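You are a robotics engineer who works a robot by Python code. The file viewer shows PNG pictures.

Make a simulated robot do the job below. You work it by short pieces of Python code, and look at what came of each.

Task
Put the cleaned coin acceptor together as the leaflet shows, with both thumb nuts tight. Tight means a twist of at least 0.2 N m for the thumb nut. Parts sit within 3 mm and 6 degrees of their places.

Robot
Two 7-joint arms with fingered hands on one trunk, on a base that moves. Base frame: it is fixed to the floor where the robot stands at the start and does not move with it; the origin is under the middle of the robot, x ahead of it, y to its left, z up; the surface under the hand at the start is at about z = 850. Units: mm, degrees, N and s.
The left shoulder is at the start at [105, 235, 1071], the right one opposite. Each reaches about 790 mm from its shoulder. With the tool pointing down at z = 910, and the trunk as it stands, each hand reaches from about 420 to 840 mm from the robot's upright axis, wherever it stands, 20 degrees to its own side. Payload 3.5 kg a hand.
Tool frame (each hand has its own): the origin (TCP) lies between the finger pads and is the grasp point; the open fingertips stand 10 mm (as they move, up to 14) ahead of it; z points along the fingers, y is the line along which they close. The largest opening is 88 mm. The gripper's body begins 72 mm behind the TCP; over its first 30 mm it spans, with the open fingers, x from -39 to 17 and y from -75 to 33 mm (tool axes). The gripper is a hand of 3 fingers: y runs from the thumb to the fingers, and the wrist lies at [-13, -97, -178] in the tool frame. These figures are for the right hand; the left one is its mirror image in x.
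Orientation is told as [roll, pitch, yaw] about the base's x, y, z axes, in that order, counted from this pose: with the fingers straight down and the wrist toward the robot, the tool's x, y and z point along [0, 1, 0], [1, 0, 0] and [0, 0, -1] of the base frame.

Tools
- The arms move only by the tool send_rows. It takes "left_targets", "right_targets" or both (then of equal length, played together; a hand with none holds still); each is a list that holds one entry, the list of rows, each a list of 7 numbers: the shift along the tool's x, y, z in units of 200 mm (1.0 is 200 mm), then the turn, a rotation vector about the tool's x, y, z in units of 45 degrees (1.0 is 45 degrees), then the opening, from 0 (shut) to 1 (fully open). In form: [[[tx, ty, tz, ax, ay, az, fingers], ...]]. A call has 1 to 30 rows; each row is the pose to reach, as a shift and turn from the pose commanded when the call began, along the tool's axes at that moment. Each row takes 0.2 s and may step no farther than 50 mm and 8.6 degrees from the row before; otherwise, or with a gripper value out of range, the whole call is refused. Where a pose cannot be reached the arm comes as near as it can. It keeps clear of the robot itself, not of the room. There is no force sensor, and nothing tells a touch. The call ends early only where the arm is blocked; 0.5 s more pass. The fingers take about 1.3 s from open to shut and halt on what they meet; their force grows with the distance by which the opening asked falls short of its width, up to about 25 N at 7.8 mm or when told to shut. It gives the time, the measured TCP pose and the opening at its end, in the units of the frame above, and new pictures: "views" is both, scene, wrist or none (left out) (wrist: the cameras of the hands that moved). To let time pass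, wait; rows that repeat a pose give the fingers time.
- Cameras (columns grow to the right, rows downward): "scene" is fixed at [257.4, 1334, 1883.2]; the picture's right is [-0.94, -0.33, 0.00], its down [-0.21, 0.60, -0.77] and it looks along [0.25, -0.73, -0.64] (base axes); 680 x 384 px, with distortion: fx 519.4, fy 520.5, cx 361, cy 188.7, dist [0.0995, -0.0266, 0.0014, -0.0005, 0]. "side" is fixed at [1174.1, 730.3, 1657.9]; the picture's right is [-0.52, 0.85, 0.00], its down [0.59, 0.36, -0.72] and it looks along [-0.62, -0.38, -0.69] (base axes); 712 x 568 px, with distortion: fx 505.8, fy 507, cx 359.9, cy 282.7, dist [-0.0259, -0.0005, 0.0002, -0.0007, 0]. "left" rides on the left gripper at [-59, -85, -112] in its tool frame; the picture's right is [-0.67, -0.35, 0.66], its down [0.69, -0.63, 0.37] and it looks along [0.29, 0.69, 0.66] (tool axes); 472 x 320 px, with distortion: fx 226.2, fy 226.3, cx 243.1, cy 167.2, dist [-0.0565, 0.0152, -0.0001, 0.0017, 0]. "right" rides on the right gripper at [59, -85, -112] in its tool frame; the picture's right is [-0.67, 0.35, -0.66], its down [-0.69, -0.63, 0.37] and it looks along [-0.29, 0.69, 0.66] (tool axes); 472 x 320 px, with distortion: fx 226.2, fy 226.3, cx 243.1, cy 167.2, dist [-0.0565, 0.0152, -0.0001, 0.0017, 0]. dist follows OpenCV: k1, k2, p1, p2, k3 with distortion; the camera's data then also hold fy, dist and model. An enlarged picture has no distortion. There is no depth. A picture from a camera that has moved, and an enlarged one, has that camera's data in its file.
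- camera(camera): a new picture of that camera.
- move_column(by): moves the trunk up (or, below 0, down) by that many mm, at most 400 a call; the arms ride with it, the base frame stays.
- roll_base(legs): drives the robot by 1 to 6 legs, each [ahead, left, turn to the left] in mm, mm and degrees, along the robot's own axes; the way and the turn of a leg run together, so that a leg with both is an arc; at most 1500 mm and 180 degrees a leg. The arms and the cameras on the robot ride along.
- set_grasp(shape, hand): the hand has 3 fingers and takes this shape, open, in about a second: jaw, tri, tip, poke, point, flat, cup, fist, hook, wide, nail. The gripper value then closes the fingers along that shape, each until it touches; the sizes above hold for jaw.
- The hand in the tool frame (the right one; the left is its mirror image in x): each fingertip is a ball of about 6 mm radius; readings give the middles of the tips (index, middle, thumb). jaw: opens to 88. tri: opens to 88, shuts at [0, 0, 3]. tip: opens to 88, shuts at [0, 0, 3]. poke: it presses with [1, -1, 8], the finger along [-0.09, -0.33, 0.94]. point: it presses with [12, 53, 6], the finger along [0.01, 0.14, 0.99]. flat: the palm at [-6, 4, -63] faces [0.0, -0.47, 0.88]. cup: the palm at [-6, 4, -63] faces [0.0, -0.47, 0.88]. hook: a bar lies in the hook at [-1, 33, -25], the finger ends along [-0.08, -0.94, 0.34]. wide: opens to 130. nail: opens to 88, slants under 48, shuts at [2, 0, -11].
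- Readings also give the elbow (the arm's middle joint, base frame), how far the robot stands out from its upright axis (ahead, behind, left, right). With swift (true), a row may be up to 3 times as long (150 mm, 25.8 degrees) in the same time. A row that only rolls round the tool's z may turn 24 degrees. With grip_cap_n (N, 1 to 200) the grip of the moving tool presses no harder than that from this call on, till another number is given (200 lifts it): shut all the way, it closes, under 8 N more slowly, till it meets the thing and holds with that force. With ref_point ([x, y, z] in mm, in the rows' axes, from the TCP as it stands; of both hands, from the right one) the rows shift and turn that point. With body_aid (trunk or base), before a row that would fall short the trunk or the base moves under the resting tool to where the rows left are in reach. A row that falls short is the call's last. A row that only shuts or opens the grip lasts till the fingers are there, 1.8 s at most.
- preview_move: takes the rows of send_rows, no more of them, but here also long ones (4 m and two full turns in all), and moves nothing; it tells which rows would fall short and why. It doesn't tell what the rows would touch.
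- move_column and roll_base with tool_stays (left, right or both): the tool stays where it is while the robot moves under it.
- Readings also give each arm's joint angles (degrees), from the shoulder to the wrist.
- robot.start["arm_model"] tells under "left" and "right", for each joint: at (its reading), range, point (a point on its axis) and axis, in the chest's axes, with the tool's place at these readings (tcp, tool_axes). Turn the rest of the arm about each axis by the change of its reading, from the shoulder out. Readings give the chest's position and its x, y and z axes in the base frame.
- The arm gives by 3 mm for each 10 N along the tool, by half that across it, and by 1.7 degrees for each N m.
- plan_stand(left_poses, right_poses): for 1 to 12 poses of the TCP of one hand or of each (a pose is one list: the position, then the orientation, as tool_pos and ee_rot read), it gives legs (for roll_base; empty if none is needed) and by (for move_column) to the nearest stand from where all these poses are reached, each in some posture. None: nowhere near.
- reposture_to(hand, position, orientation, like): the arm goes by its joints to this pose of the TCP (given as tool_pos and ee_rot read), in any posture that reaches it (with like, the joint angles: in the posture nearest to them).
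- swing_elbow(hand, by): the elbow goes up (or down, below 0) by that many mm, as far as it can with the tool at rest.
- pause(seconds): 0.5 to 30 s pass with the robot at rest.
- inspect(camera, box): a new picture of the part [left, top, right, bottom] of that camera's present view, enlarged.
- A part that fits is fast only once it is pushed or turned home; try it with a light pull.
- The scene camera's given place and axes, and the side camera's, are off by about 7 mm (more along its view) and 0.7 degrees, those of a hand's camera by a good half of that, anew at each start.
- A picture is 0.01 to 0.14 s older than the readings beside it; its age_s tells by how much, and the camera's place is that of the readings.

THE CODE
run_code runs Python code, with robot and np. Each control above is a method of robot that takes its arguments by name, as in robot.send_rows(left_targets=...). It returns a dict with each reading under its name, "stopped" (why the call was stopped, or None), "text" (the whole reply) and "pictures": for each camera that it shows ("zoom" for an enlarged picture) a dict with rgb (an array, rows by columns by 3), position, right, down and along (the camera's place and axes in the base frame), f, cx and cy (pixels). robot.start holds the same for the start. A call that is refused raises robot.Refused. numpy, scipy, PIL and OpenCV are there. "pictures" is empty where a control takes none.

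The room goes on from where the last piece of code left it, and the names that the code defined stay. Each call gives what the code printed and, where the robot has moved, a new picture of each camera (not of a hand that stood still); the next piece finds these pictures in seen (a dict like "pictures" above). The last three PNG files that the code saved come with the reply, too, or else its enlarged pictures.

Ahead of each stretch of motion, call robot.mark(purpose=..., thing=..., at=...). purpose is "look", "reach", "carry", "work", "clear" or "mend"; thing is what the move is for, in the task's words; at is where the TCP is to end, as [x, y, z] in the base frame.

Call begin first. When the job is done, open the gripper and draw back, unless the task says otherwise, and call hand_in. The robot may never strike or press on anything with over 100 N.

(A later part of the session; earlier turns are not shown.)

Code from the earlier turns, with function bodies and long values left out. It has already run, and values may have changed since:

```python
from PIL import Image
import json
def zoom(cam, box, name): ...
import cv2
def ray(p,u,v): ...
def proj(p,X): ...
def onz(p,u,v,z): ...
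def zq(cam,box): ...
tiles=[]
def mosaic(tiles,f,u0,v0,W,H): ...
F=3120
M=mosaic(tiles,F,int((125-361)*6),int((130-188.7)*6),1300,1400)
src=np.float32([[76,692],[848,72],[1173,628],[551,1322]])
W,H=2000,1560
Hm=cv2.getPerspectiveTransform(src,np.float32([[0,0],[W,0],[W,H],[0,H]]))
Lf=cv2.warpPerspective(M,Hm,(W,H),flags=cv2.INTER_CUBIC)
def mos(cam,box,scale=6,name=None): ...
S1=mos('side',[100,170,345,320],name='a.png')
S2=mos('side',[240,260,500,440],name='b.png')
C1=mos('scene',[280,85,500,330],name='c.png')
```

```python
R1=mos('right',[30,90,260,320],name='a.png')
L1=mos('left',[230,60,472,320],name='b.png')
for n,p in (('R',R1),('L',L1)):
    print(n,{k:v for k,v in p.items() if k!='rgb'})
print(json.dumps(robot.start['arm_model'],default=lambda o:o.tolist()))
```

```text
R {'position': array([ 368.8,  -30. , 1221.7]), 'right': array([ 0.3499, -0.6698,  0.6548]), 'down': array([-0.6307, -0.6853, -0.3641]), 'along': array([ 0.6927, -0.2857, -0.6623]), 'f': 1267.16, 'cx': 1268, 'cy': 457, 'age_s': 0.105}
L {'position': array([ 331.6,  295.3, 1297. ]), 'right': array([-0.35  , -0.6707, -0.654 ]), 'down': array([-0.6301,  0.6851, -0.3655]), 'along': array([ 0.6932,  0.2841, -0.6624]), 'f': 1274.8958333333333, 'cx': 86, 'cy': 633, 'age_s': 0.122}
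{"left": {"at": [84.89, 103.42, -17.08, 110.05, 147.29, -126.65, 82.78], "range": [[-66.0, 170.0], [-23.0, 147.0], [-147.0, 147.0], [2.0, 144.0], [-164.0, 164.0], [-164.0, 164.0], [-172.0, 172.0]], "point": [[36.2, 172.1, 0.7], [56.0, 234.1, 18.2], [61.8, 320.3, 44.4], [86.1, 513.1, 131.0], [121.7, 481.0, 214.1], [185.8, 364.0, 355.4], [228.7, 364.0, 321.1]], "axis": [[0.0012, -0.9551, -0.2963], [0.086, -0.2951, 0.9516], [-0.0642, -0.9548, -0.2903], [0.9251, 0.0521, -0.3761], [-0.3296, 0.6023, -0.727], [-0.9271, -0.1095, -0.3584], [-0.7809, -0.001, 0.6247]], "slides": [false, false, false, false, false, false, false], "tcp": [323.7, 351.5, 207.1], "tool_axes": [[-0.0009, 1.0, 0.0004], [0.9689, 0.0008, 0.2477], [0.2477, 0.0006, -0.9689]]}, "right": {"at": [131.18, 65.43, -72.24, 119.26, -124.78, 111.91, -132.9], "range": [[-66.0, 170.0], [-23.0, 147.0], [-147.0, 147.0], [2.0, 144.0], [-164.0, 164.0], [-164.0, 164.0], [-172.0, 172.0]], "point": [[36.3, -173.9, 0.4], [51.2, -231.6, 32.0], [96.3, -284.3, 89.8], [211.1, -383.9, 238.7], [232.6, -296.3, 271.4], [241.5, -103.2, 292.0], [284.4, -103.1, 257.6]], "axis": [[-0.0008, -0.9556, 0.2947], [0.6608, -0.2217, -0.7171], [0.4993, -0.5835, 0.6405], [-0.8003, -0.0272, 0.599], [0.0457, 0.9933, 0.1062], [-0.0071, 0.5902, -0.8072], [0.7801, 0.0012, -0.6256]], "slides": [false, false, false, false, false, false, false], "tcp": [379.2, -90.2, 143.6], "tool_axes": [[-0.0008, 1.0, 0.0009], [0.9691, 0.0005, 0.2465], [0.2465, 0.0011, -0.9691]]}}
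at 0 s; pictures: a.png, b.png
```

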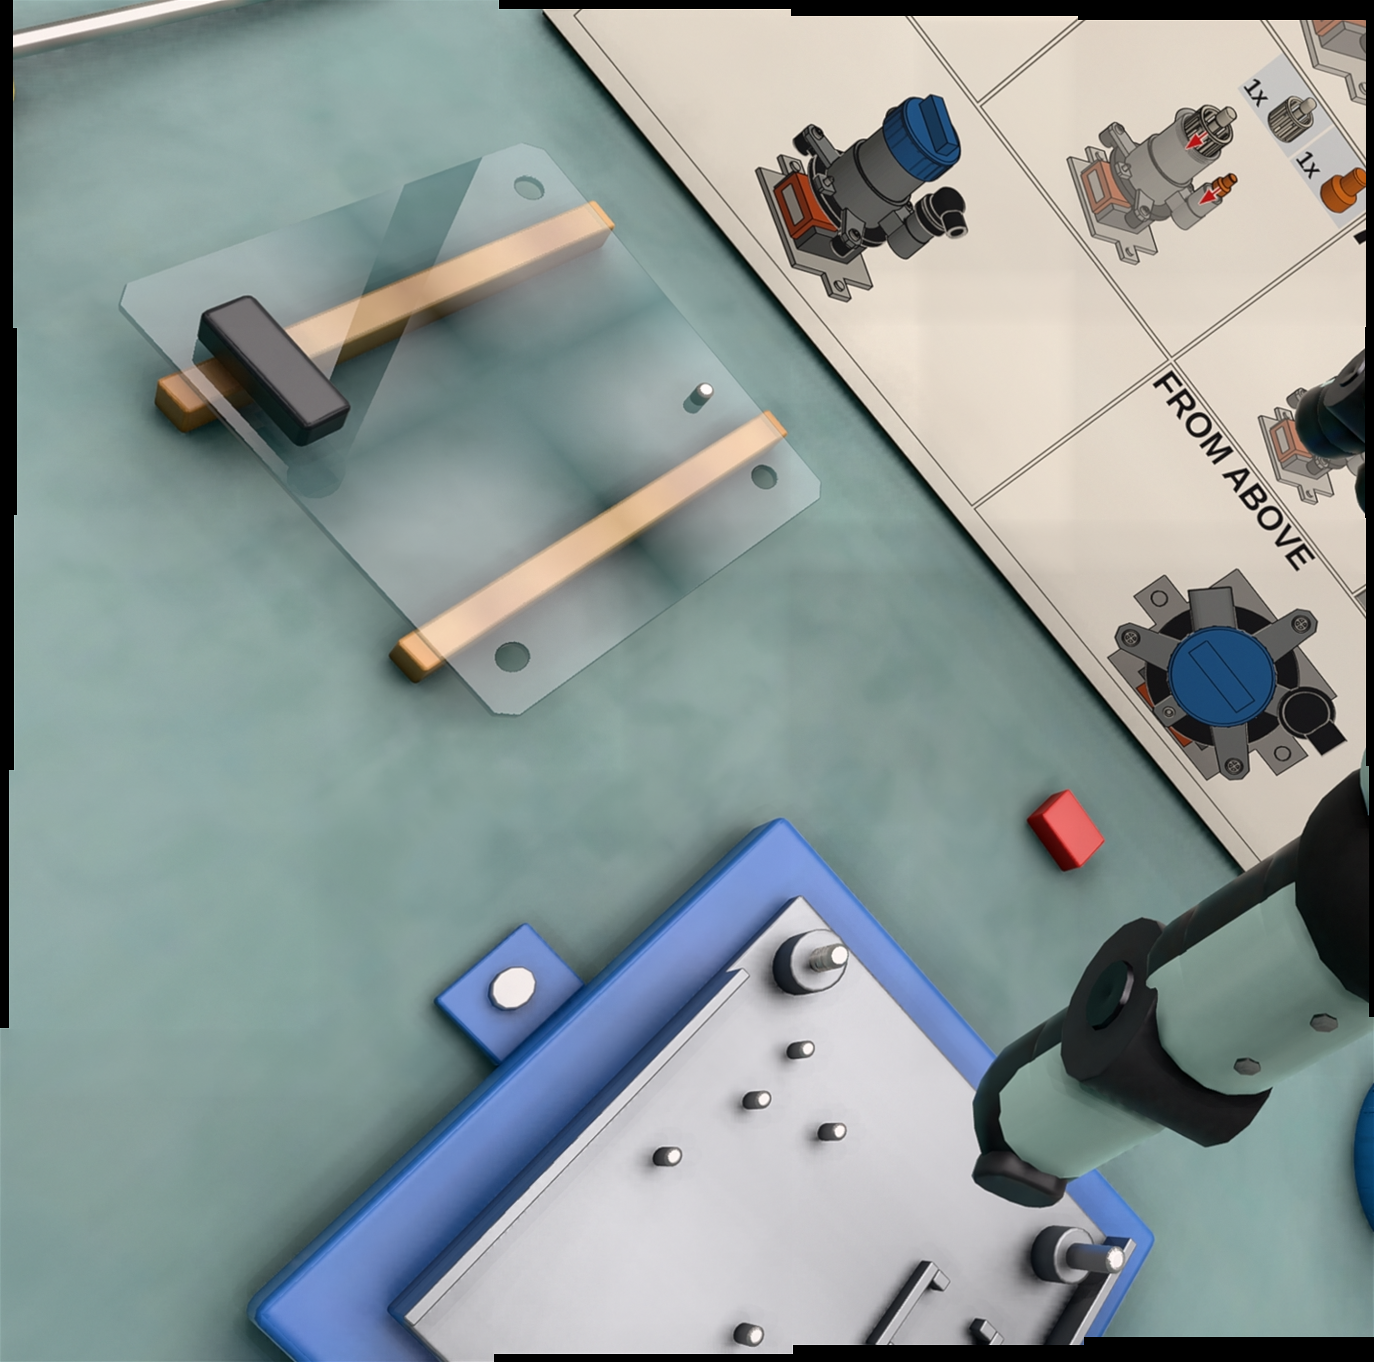

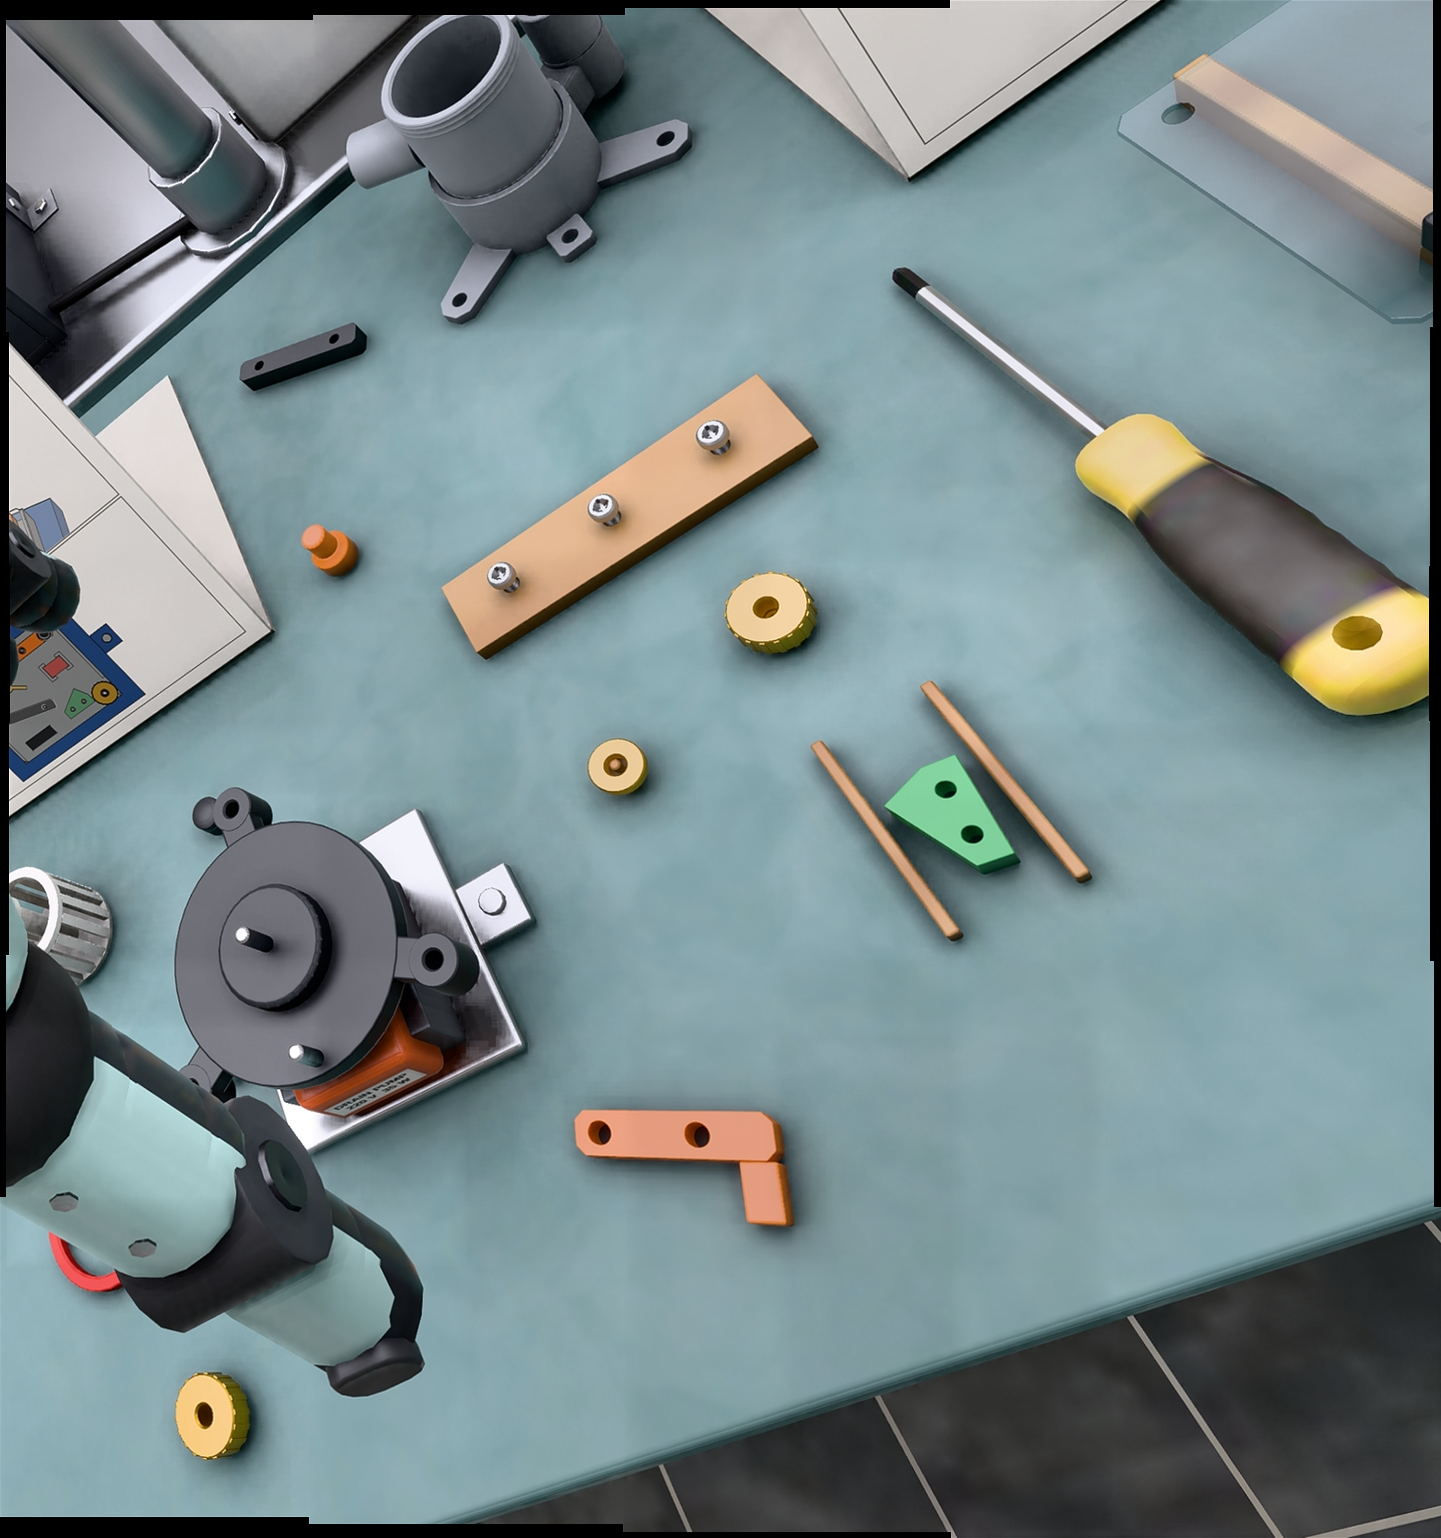

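```python
from scipy.optimize import least_squares
from scipy.spatial.transform import Rotation as Rot
views={'S1':(S1,'side'),'S2':(S2,'side'),'C1':(C1,'scene'),'R1':(R1,'right'),'L1':(L1,'left')}
obs={
'studA':{'S1':(688,279),'C1':(1009,298),'R1':(838,956)},
'studB':{'S1':(703,101),'C1':(1225,249)},
'post':{'S1':(544,167),'R1':(1114,1258)},
'pivot':{'S1':(689,254),'R1':(838,1131)},
'stop1':{'S1':(703,277),'R1':(806,1049),'C1':(1040,315)},
'stop2':{'S1':(730,264),'R1':(763,1099)},
'rail1':{'S1':(779,250),'R1':(673,1156)},
'rail2':{'S1':(742,201),'R1':(754,1335),'C1':(1143,308)},
'wp1':{'S1':(749,165),'C1':(1190,300)},
'wp2':{'S1':(729,153),'C1':(1199,287)},
'tab':{'S1':(849,353),'C1':(1046,423),'R1':(514,988)},
'cA':{'S1':(851,673),'C1':(688,498),'R1':(529,187),'L1':(1178,113)},
'cP':{'S1':(688,549),'C1':(779,399),'R1':(764,476)},
'cB':{'S1':(854,446),'C1':(923,443),'R1':(512,656)},
'cpin':{'S1':(731,570),'C1':(755,419),'R1':(706,390)},
'cradle':{'S1':(1171,371),'C1':(1107,581)},
'nut1':{'S1':(1320,804),'S2':(482,265),'C1':(649,751),'L1':(765,607)},
'nut2':{'S2':(1443,443),'C1':(644,1339),'L1':(204,1414)},
'sdhole':{'S1':(1307,515),'C1':(927,667),'L1':(1357,633)},
'scr1':{'S2':(304,330),'C1':(547,673),'L1':(712,435)},
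'scr2':{'S2':(392,392),'C1':(501,726),'L1':(602,507)},
'scr3':{'S2':(484,458),'C1':(454,781),'L1':(501,575)},
'w1':{'S2':(613,147),'C1':(806,800),'L1':(945,789)},
'w2':{'S2':(643,129),'C1':(833,814),'L1':(972,834)},
'lv1':{'S2':(982,262),'C1':(763,1033),'L1':(599,1132)},
'lv2':{'S2':(943,211),'C1':(814,1002),'L1':(697,1134)},
'r1':{'S2':(112,821),'C1':(140,686),'L1':(334,338)},
'r2':{'S2':(146,937),'L1':(259,365)},
'shaft':{'S2':(983,333),'C1':(526,933),'L1':(243,935)},
'ppin':{'S2':(1057,288),'C1':(611,985),'L1':(297,1052)},
'ear1':{'S2':(913,259),'C1':(646,920),'L1':(432,959)},
'ear2':{'S2':(863,486),'C1':(406,920),'L1':(231,808)},
'ear3':{'S2':(1160,409),'C1':(527,1078)},
'brass':{'S2':(662,328),'C1':(620,856),'L1':(615,764)},
'foot':{'S2':(66,677),'C1':(247,648),'L1':(459,300)},
'plug':{'S2':(465,662),'C1':(265,797),'L1':(314,536)},
'cap':{'S2':(874,709),'C1':(293,1020)},
'wood1':{'S2':(502,562),'C1':(397,826)},
'leafc':{'S1':(842,843),'C1':(552,549),'L1':(910,180),'R1':None},
'mag':{'S1':(461,413),'R1':(1070,829)},
}
obs.pop('wood1')
for k in obs: obs[k]={a:b for a,b in obs[k].items() if b is not None}
def camM(p):
    A=np.stack([p['right'],p['down'],p['along']],1)
    U,_,Vt=np.linalg.svd(A); return U@Vt
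def adj(p,x):
    # x: dpos(3) in camera axes, rotvec(3, rad) in camera axes
    A=camM(p); q=dict(p); q['position']=p['position']+A@x[:3]
    B=A@Rot.from_rotvec(x[3:6]).as_matrix()
    q['right'],q['down'],q['along']=B[:,0],B[:,1],B[:,2]
    return q
def tri(lst):
    A=np.zeros((3,3));b=np.zeros(3)
    for p,(u,v) in lst:
        d=ray(p,u,v);Pm=np.eye(3)-np.outer(d,d);A+=Pm;b+=Pm@p['position']
    return np.linalg.solve(A,b)
cams=['side','scene','right','left']
names=list(obs)
X0=np.array([tri([(views[v][0],uv) for v,uv in obs[n].items()]) for n in names])
def res(x,det=False):
    c={k:x[6*i:6*i+6] for i,k in enumerate(cams)}
    X=x[24:].reshape(-1,3); V={v:adj(p,c[cn]) for v,(p,cn) in views.items()}
    r=[];D={}
    for n,P in zip(names,X):
        for v,uv in obs[n].items():
            e=proj(V[v],P)-uv; r+=list(e/0.8); D[n,v]=e
    for k in cams:
        s=1 if k in('side','scene') else 0.55
        r+=list(c[k][:3]/(np.array([4,4,7])*s))+list(c[k][3:]/np.radians(0.45*s))
    return (V,D) if det else np.array(r)
sol=least_squares(res,np.r_[np.zeros(24),X0.ravel()],loss='soft_l1',x_scale='jac')
V,D=res(sol.x,True)
for i,k in enumerate(cams): print(k,sol.x[6*i:6*i+3].round(1),np.degrees(sol.x[6*i+3:6*i+6]).round(2))
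PT=dict(zip(names,sol.x[24:].reshape(-1,3)))
for n in names: print(n,PT[n].round(1),{v:D[n,v].round(1).tolist() for v in obs[n]})
```

```text
side [ 0.2  2.2 -1.9] [0.2  0.07 0.12]
scene [ 0.1 -1.2 -0.7] [-0.27 -0.39 -0.05]
right [-2.5 -0.1 -1.5] [-0.21  0.25  0.07]
left [ 0.4 -2.1 -2.1] [-0.05 -0.15 -0.3 ]
studA [ 469.5 -133.   897.1] {'S1': [-0.5, -0.2], 'C1': [0.5, 0.4], 'R1': [-0.1, -0.2]}
studB [ 363.6 -222.1  898.3] {'S1': [0.2, 0.6], 'C1': [0.2, -0.9]}
post [ 447.9 -236.5  905.9] {'S1': [-0.3, -0.1], 'R1': [-0.2, -0.0]}
pivot [ 441.6 -162.3  882.3] {'S1': [-0.4, -0.1], 'R1': [-0.2, -0.0]}
stop1 [ 452.2 -143.6  883.1] {'S1': [0.3, 0.5], 'R1': [0.2, -0.1], 'C1': [1.1, -0.4]}
stop2 [ 438.2 -141.2  882.7] {'S1': [-0.2, -0.1], 'R1': [-0.1, -0.0]}
rail1 [ 419.  -130.3  882.6] {'S1': [-0.6, -0.1], 'R1': [-0.3, -0.0]}
rail2 [ 399.2 -169.4  882.9] {'S1': [0.3, 0.0], 'R1': [0.1, 0.1], 'C1': [-0.2, 0.0]}
wp1 [ 375.4 -187.1  882.5] {'S1': [0.0, 0.1], 'C1': [0.0, -0.1]}
wp2 [ 372.8 -201.8  882.5] {'S1': [-0.0, -0.0], 'C1': [-0.0, 0.0]}
tab [434.  -82.5 854.3] {'S1': [-0.1, -0.1], 'C1': [-1.1, -0.2], 'R1': [-0.2, 0.2]}
cA [597.6  62.5 864.3] {'S1': [-0.5, -1.2], 'C1': [0.2, 2.0], 'R1': [0.1, 0.1], 'L1': [-0.4, 0.2]}
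cP [576.3 -41.4 864.5] {'S1': [-0.1, -0.3], 'C1': [-0.3, 0.2], 'R1': [-0.1, 0.1]}
cB [491.  -27.6 864.4] {'S1': [0.7, -0.3], 'C1': [0.0, 0.7], 'R1': [0.5, -0.1]}
cpin [581.8 -12.  870.4] {'S1': [-0.5, 0.3], 'C1': [0.4, -0.7], 'R1': [-0.4, -0.1]}
cradle [374.6  49.3 858.2] {'S1': [-0.2, -0.6], 'C1': [-0.3, 0.9]}
nut1 [559.7 255.4 861.1] {'S1': [0.1, -0.3], 'S2': [0.1, 0.2], 'C1': [-0.5, -0.1], 'L1': [0.2, 0.1]}
nut2 [457.9 589.4 861.4] {'S2': [-0.0, -0.1], 'C1': [-0.1, 0.0], 'L1': [0.0, 0.1]}
sdhole [443.2 169.9 878.7] {'S1': [-0.4, -0.1], 'C1': [0.1, -0.1], 'L1': [-0.1, 0.2]}
scr1 [623.  222.4 865.9] {'S2': [0.9, 0.2], 'C1': [-0.1, 0.1], 'L1': [0.2, -1.3]}
scr2 [631.3 266.9 866.2] {'S2': [0.5, 0.7], 'C1': [0.7, -0.6], 'L1': [-0.0, -0.3]}
scr3 [639.5 311.4 866. ] {'S2': [0.1, 0.5], 'C1': [1.0, -0.4], 'L1': [-0.2, -0.0]}
w1 [478.9 260.7 858.1] {'S2': [0.2, -0.1], 'C1': [0.2, 0.4], 'L1': [-0.0, -0.4]}
w2 [464.4 265.2 857.9] {'S2': [0.2, 0.3], 'C1': [0.2, -0.3], 'L1': [-0.0, -0.1]}
lv1 [458.5 410.  856.2] {'S2': [0.1, 0.2], 'C1': [-0.2, -0.4], 'L1': [0.1, 0.2]}
lv2 [442.  384.7 856. ] {'S2': [-0.1, -0.3], 'C1': [-0.3, 0.3], 'L1': [0.0, 0.0]}
r1 [815.8 291.6 858. ] {'S2': [-0.2, -0.8], 'C1': [-2.8, 1.0], 'L1': [0.2, 0.1]}
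r2 [842.7 327.1 857.9] {'S2': [0.0, 0.0], 'L1': [0.0, -0.0]}
shaft [554.  455.3 930.7] {'S2': [-0.1, 0.4], 'C1': [0.7, -0.2], 'L1': [-0.3, -0.0]}
ppin [513.6 462.9 920.2] {'S2': [-0.4, -0.0], 'C1': [0.2, 0.3], 'L1': [-0.3, 0.1]}
ear1 [515.2 409.5 907.4] {'S2': [0.8, -0.4], 'C1': [-1.5, 0.1], 'L1': [0.7, -0.3]}
ear2 [613.7 444.3 907.5] {'S2': [-0.6, -0.4], 'C1': [-0.5, 0.3], 'L1': [-0.1, 0.5]}
ear3 [534.  512.4 907.2] {'S2': [0.2, 0.5], 'C1': [0.4, -0.6]}
brass [551.  328.  859.7] {'S2': [-0.1, 0.1], 'C1': [0.1, -0.1], 'L1': [-0.1, 0.1]}
foot [778.4 240.7 852.8] {'S2': [0.2, -0.2], 'C1': [-0.5, 0.3], 'L1': [0.2, -0.3]}
plug [717.7 358.1 872.7] {'S2': [-0.1, 0.4], 'C1': [0.8, -0.5], 'L1': [-0.3, 0.3]}
cap [656.7 474.5 859.1] {'S2': [0.1, 0.1], 'C1': [0.1, -0.2]}
leafc [659.1 108.7 849.5] {'S1': [0.0, -0.2], 'C1': [-1.1, -0.1], 'L1': [0.3, 0.2]}
mag [ 555.5 -189.7  858.7] {'S1': [4.6, 0.5], 'R1': [1.6, 0.0]}
at 0 s; pictures: none, as the robot has not moved
```

```python
from PIL import ImageDraw
def ortho(p,c,z,half=40,s=8,grid=10,pts=None):
    # top view: picture up = +x, picture left = +y
    n=int(2*half*s)
    jj,ii=np.meshgrid(np.arange(n),np.arange(n))
    X=np.stack([c[0]+half-ii/s, c[1]+half-jj/s, np.full(ii.shape,float(z))],-1)
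    uv=proj(p,X.reshape(-1,3)).reshape(n,n,2).astype(np.float32)
    im=Image.fromarray(cv2.remap(p['rgb'],uv[...,0],uv[...,1],cv2.INTER_CUBIC))
    d=ImageDraw.Draw(im,'RGBA')
    if grid:
        for x in np.arange(np.ceil((c[0]-half)/grid)*grid,c[0]+half,grid):
            i=(c[0]+half-x)*s; d.line([(0,i),(n,i)],fill=(255,255,255,70)); d.text((2,i-11),'%d'%x,fill=(255,255,0,255))
        for y in np.arange(np.ceil((c[1]-half)/grid)*grid,c[1]+half,grid):
            j=(c[1]+half-y)*s; d.line([(j,0),(j,n)],fill=(255,255,255,70)); d.text((j+2,2),'%d'%y,fill=(255,255,0,255))
    for P in (pts or []):
        i=(c[0]+half-P[0])*s; j=(c[1]+half-P[1])*s
        d.line([(j-6,i),(j+6,i)],fill=(255,0,255,255)); d.line([(j,i-6),(j,i+6)],fill=(255,0,255,255))
    return np.array(im)
def sheet(ims,cols,name):
    h=max(i.shape[0] for i in ims); w=max(i.shape[1] for i in ims)
    rows=(len(ims)+cols-1)//cols
    o=np.zeros((rows*(h+4),cols*(w+4),3),np.uint8)
    for k,i in enumerate(ims):
        r,c=divmod(k,cols); o[r*(h+4):r*(h+4)+i.shape[0],c*(w+4):c*(w+4)+i.shape[1]]=i
    Image.fromarray(o).save(name)
sheet([ortho(V['S1'],PT['cradle'],858.2,32),ortho(V['C1'],PT['cradle'],858.2,32),ortho(V['L1'],[472,266],858,32),
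       ortho(V['S2'],[829,309],858,32*1.0),ortho(V['L1'],[438,390],856,32),ortho(V['R1'],PT['mag'],858.7,32)],3,'a.png')
sheet([ortho(V['S1'],[415,-180],876,80,6),ortho(V['R1'],[540,15],864.4,80,6)],2,'b.png')
sheet([ortho(V['L1'],PT['nut1'],861.2,20,12),ortho(V['S2'],PT['nut2'],861.2,20,12),ortho(V['S2'],PT['cap'],859,20,12),ortho(V['S1'],PT['mag'],858.7,20,12)],4,'c.png')
```

```text
at 0 s; pictures: a.png, b.png, c.png
```

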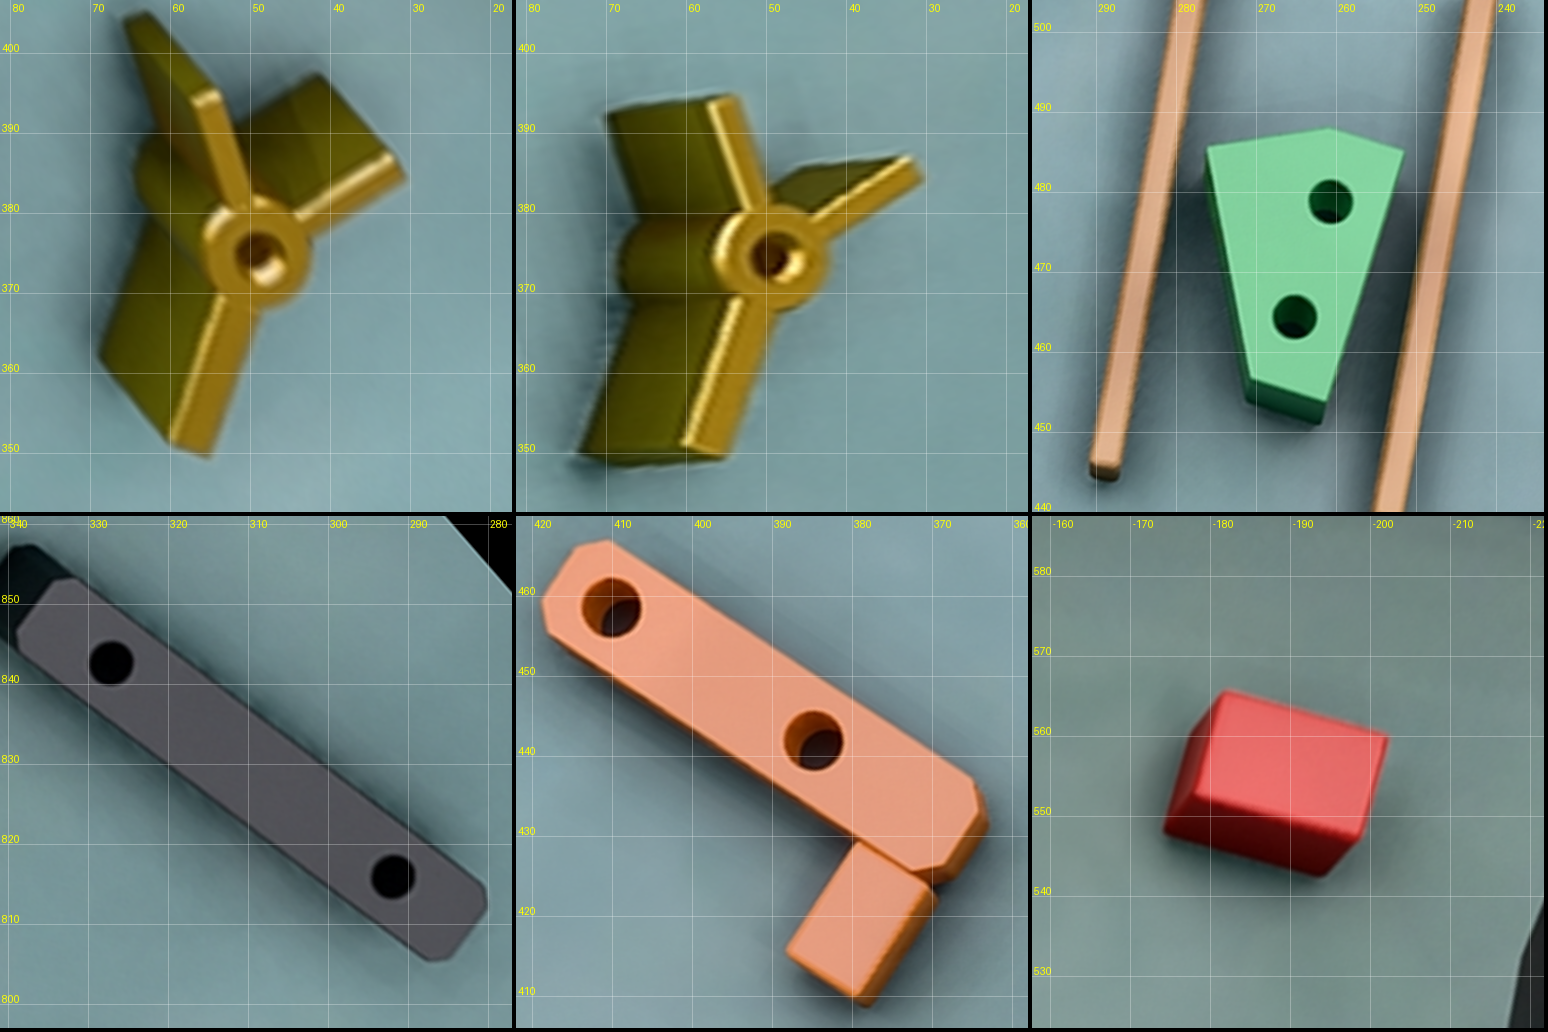

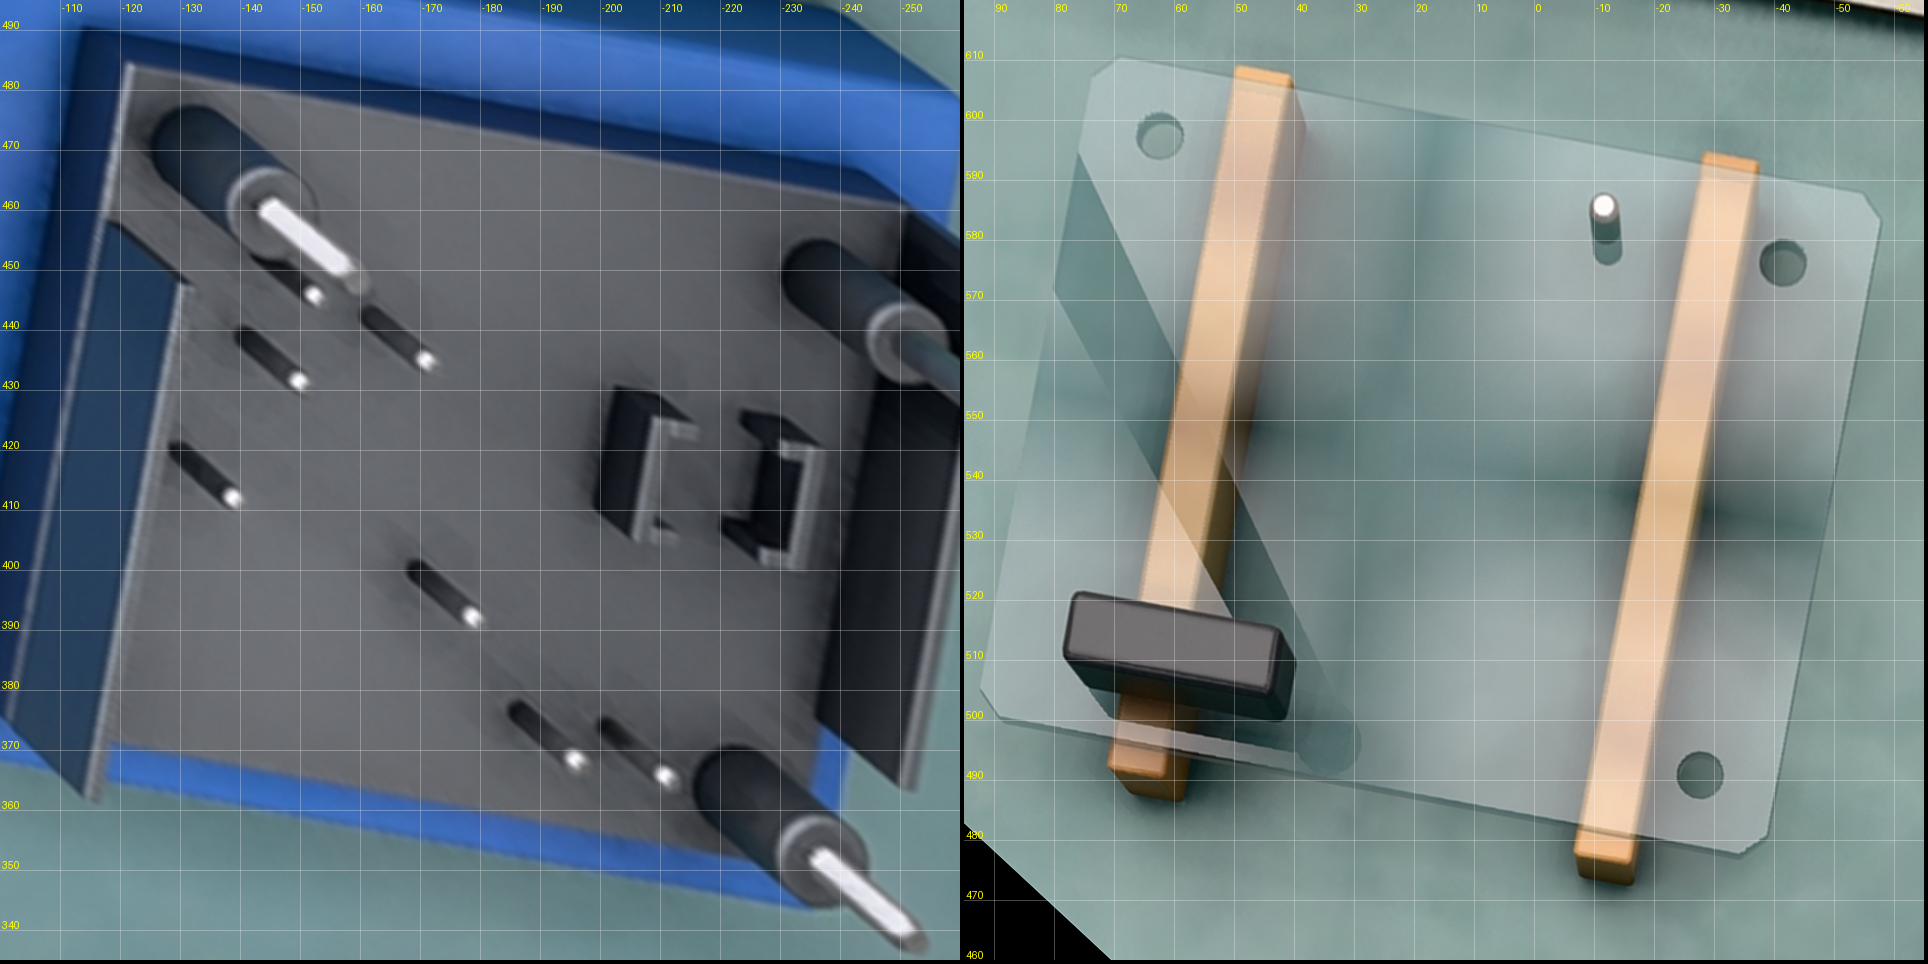

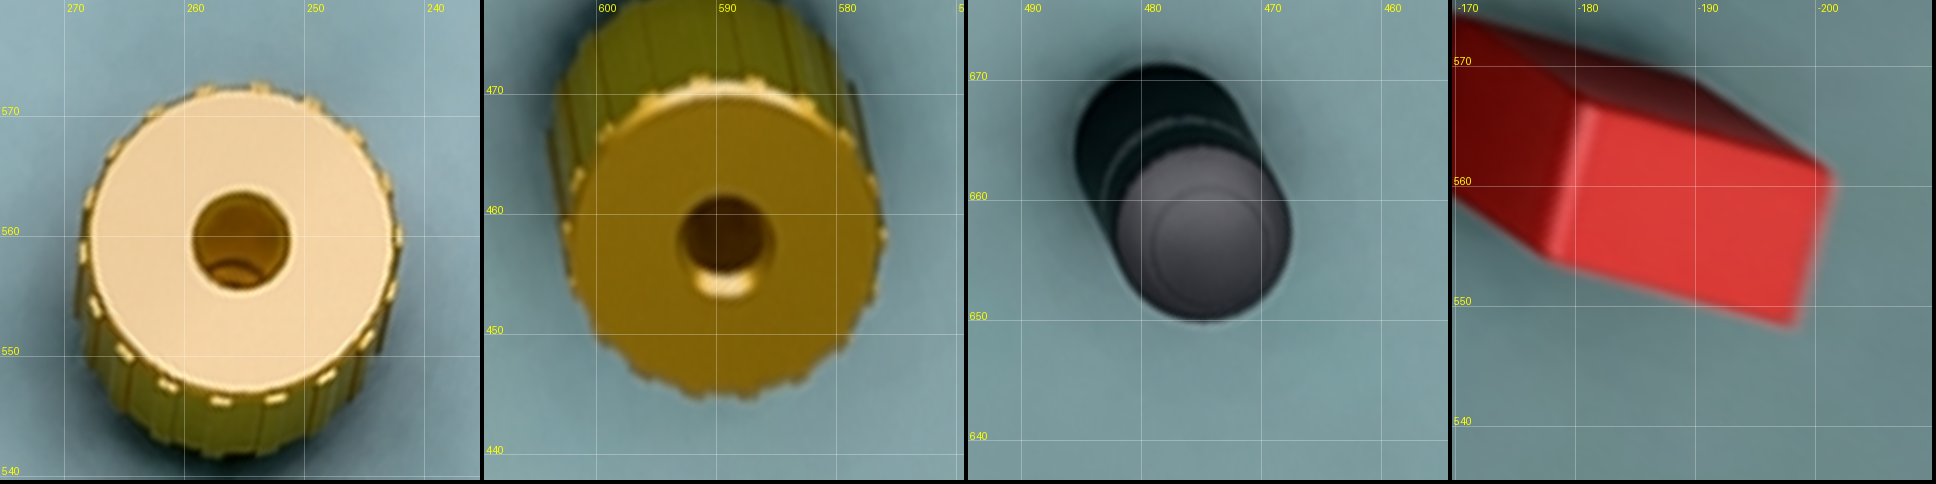

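```python
Mv=dict(tiles[0]); Mv.update(rgb=M,f=F,cx=-int((125-361)*6),cy=-int((130-188.7)*6))
CX={k:sol.x[6*i:6*i+6].copy() for i,k in enumerate(cams)}
Mv=adj(Mv,CX['scene'])
print('coin leaflet TR',tri([(Mv,(848,72)),(V['S2'],(117,495))]).round(0))
print('coin leaflet BR',onz(V['C1'],240,900,850).round(0),'BL',onz(Mv,551,1322,850).round(0))
print('drain TL',tri([(V['C1'],(291,38)),(V['S1'],(842,836))]).round(0), 'BL',PT['leafc'].round(0),'BR',onz(V['C1'],884,178,850).round(0))
print('table edge',onz(V['C1'],1305,505,849.5).round(0),onz(V['C1'],725,1458,849.5).round(0))
print('housing top',tri([(V['C1'],(246,447)),(V['L1'],(447,70))]).round(0),'spout',tri([(V['C1'],(150,527)),(V['L1'],(357,160))]).round(0))
print('elbow part',tri([(V['C1'],(1118,640)),(V['S1'],(1331,362))]).round(0))
print('filter top',tri([(V['C1'],(191,1092)),(V['S2'],(1146,755))]).round(0))
print('pole base',onz(V['L1'],225,195,860).round(0))
R0=np.array([[0,1,0],[1,0,0],[0,0,-1.]]).T
def Rm(rpy): return Rot.from_euler('xyz',rpy,degrees=True).as_matrix()@R0
def rpy(R): return Rot.from_matrix(R@R0.T).as_euler('xyz',degrees=True)
AM=robot.start['arm_model']
def fk(h,q,st,all=False):
    m=AM[h]; R=np.eye(3); t=np.zeros(3); pts=[]
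    for i in range(7):
        a=np.array(m['axis'][i]); a=a/np.linalg.norm(a); p=np.array(m['point'][i])
        pts.append(R@p+t)
        Ri=Rot.from_rotvec(a*np.radians(q[i]-m['at'][i])).as_matrix()
        t=t+R@(p-Ri@p); R=R@Ri
    C=np.array(st['chest axes']).T; c=np.array(st['chest position'])
    P=C@(R@np.array(m['tcp'])+t)+c; Rt=C@R@np.array(m['tool_axes']).T
    if all: return P,Rt,np.array([C@p+c for p in pts])
    return P,Rt
for h in('left','right'):
    P,Rt,pts=fk(h,robot.start[h+'_joint angles'],robot.start,True); print(h,P.round(1),rpy(Rt).round(1)); print(pts.round(0))
tests={'cradle':[374,49,860,0,0,-20],'rail':[829,309,856,0,0,-37],'railT':[409,-150,882,0,0,-27],'wedge':[471,267,856,0,0,3],'wedgeT':[378,-194,882,0,0,-80],
'nut1':[560,255,857,0,0,0],'nut2':[458,589,857,0,0,30],'lever':[447,392,856,0,0,57],'leverT':[452,-215,895,0,0,-100],'cap':[657,474,856,0,0,0],'capT':[448,-236,905,0,0,-50]}
for k,v in tests.items():
    r=robot.plan_stand(left_poses=[v]); print(k,r['text'][:200])
r=robot.plan_stand(left_poses=list(tests.values())); print(r['text'])
```

```text
coin leaflet TR [ 861.  376. 1113.]
coin leaflet BR [712. 405. 850.] BL [790. 819. 850.]
drain TL [ 781.  246. 1137.] BL [659. 109. 849.] BR [ 581. -308.  850.]
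table edge [287. -62. 850.] [413. 624. 850.]
housing top [798. 184. 935.] spout [833. 229. 909.]
elbow part [358. 123. 882.]
filter top [662. 568. 909.]
pole base [964. 278. 860.]
left [ 411.3  351.2 1188.1] [ 0.1 -0.1  0. ]
[[  82.  172. 1059.]
 [ 106.  234. 1071.]
 [ 118.  320. 1095.]
 [ 162.  513. 1173.]
 [ 217.  481. 1244.]
 [ 314.  364. 1366.]
 [ 347.  364. 1322.]]
right [ 449.4  -90.1 1113.8] [-0.  -0.2  0.1]
[[  82. -174. 1059.]
 [ 104. -232. 1086.]
 [ 162. -284. 1131.]
 [ 310. -384. 1247.]
 [ 339. -296. 1274.]
 [ 352. -103. 1291.]
 [ 385. -103. 1247.]]
cradle legs: []
by: 0.0
rail legs: [[225.0, 75.0, 0.0]]
by: 0.0
railT legs: []
by: 0.0
wedge legs: []
by: 0.0
wedgeT legs: []
by: 0.0
nut1 legs: []
by: 0.0
nut2 legs: []
by: 0.0
lever legs: []
by: 0.0
leverT legs: [[0.0, -75.0, 0.0]]
by: 0.0
cap legs: [[75.0, 0.0, 0.0]]
by: 0.0
capT legs: [[75.0, 0.0, 0.0]]
by: 0.0
legs: [[75.0, 150.0, 0.0], [0.0, 0.0, -60.0]]
by: 200.0
at 0 s; pictures: scene, side
```

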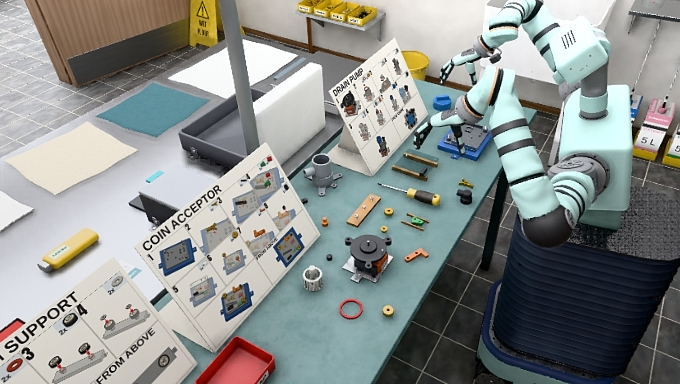

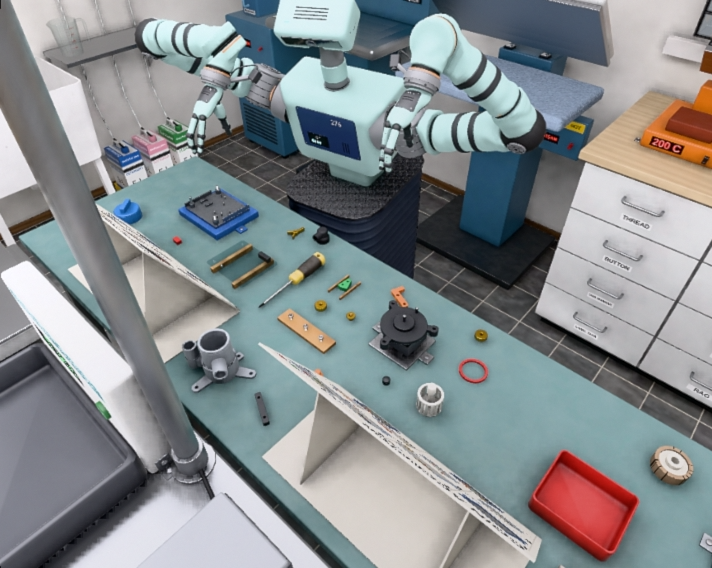

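```python
print('drain TL',tri([(V['C1'],(291,38)),(V['S1'],(264,490))]).round(0))
ST=robot.start
CMD={h:(np.array(ST[h+'_tool_pos'],float),Rm(ST[h+'_ee_rot'])) for h in('left','right')}
GRIP={'left':1.0,'right':1.0}
def row(h,P,R,g):
    P0,Rc=CMD[h]
    return list(Rc.T@(np.asarray(P,float)-P0)/200)+list(np.degrees(Rot.from_matrix(Rc.T@R).as_rotvec())/45)+[float(g)]
def prev(h,poses,show=True):
    rows=[row(h,p[:3],Rm(p[3:6]),1.0) for p in poses]
    try:
        r=robot.preview_move(**{h+'_targets':[rows]})
    except robot.Refused as e:
        print('REFUSED',e); return None
    if show: print(h,r['text'])
    return r
r=prev('right',[[374,49,950,0,0,-20],[374,49,858,0,0,-20]]); print(r.keys())
prev('left',[[829,309,950,0,0,-37],[829,309,858,0,0,-37]])
prev('left',[[409,-150,980,0,0,-27],[409,-150,882,0,0,-27]])
prev('right',[[469,-133,950,0,0,0]]+[[469,-133,897,0,0,a] for a in range(0,-181,-15)])
prev('right',[[469,-133,950,0,0,0]]+[[469,-133,897,0,0,a] for a in range(0,181,15)])
```

```text
drain TL [ 807.   80. 1113.]
right every row is in reach
right fingertips at the last pose, as now bent (base frame): [[420.0, 36.0, 858.0], [417.0, 23.0, 857.0], [326.0, 65.0, 859.0]]
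dict_keys(['stopped', 'text', 'every row is in reach', 'right fingertips at the last pose, as now bent (base frame)', 'pictures'])
left left hand would fall short: row 1, 2 (row 1: the arm is stretched; short by 91.0 mm and 7.0 degrees; no clear posture reaches the last pose from here; it does with the base 100.0 mm ahead and 0.0 to the left and the trunk moved by -150.0; with body_aid the robot looks for a place from which the rows are in reach)
left fingertips at the last pose, as now bent (base frame): [[863.0, 275.0, 858.0], [872.0, 285.0, 858.0], [787.0, 338.0, 859.0]]
left left hand would fall short: row 1, 2 (row 1: the arm would meet the other arm; short by 119.0 mm and 6.0 degrees; another posture of the arm reaches the last pose; with body_aid the robot looks for a place from which the rows are in reach)
left fingertips at the last pose, as now bent (base frame): [[448.0, -177.0, 880.0], [455.0, -165.0, 879.0], [362.0, -128.0, 881.0]]
right every row is in reach
right fingertips at the last pose, as now bent (base frame): [[419.0, -139.0, 898.0], [418.0, -125.0, 897.0], [518.0, -134.0, 899.0]]
right right hand would fall short: row 6, 7, 8, 9, 10, 11, 12, 13, 14 (row 6: joint 7 at its end (1 is at the shoulder); short by 0.0 mm and 3.0 degrees; another posture of the arm reaches the last pose; with body_aid the robot looks for a place from which the rows are in reach)
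right fingertips at the last pose, as now bent (base frame): [[419.0, -139.0, 898.0], [418.0, -125.0, 897.0], [518.0, -134.0, 899.0]]
at 0 s; pictures: scene, side
```

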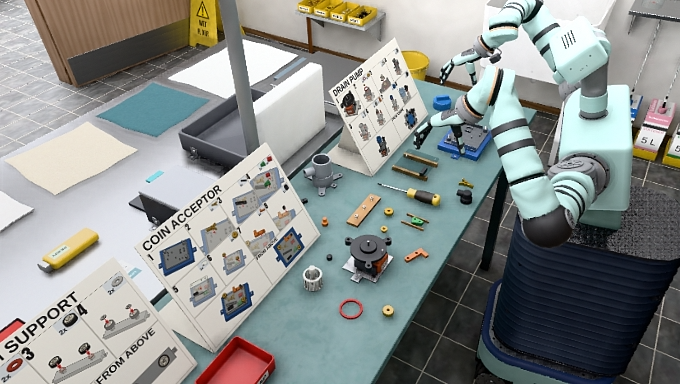

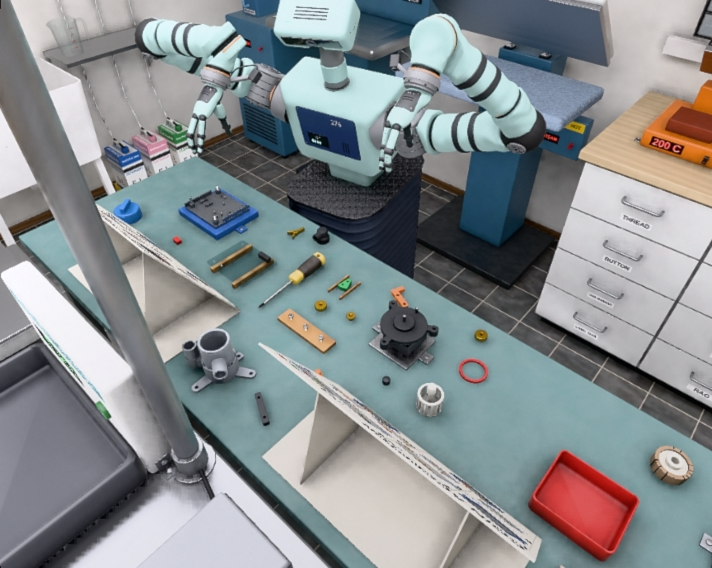

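```python
Pa=adj(zq('scene',[440,60,680,384]),CX['scene']); Pb=adj(zq('side',[230,0,480,300]),CX['side'])
Pa=adj(mos('scene',[440,60,680,384],scale=3,name='a.png'),CX['scene']); Pb=adj(mos('side',[230,0,480,300],scale=3,name='b.png'),CX['side'])
```

```text
at 0 s; pictures: a.png, b.png
```

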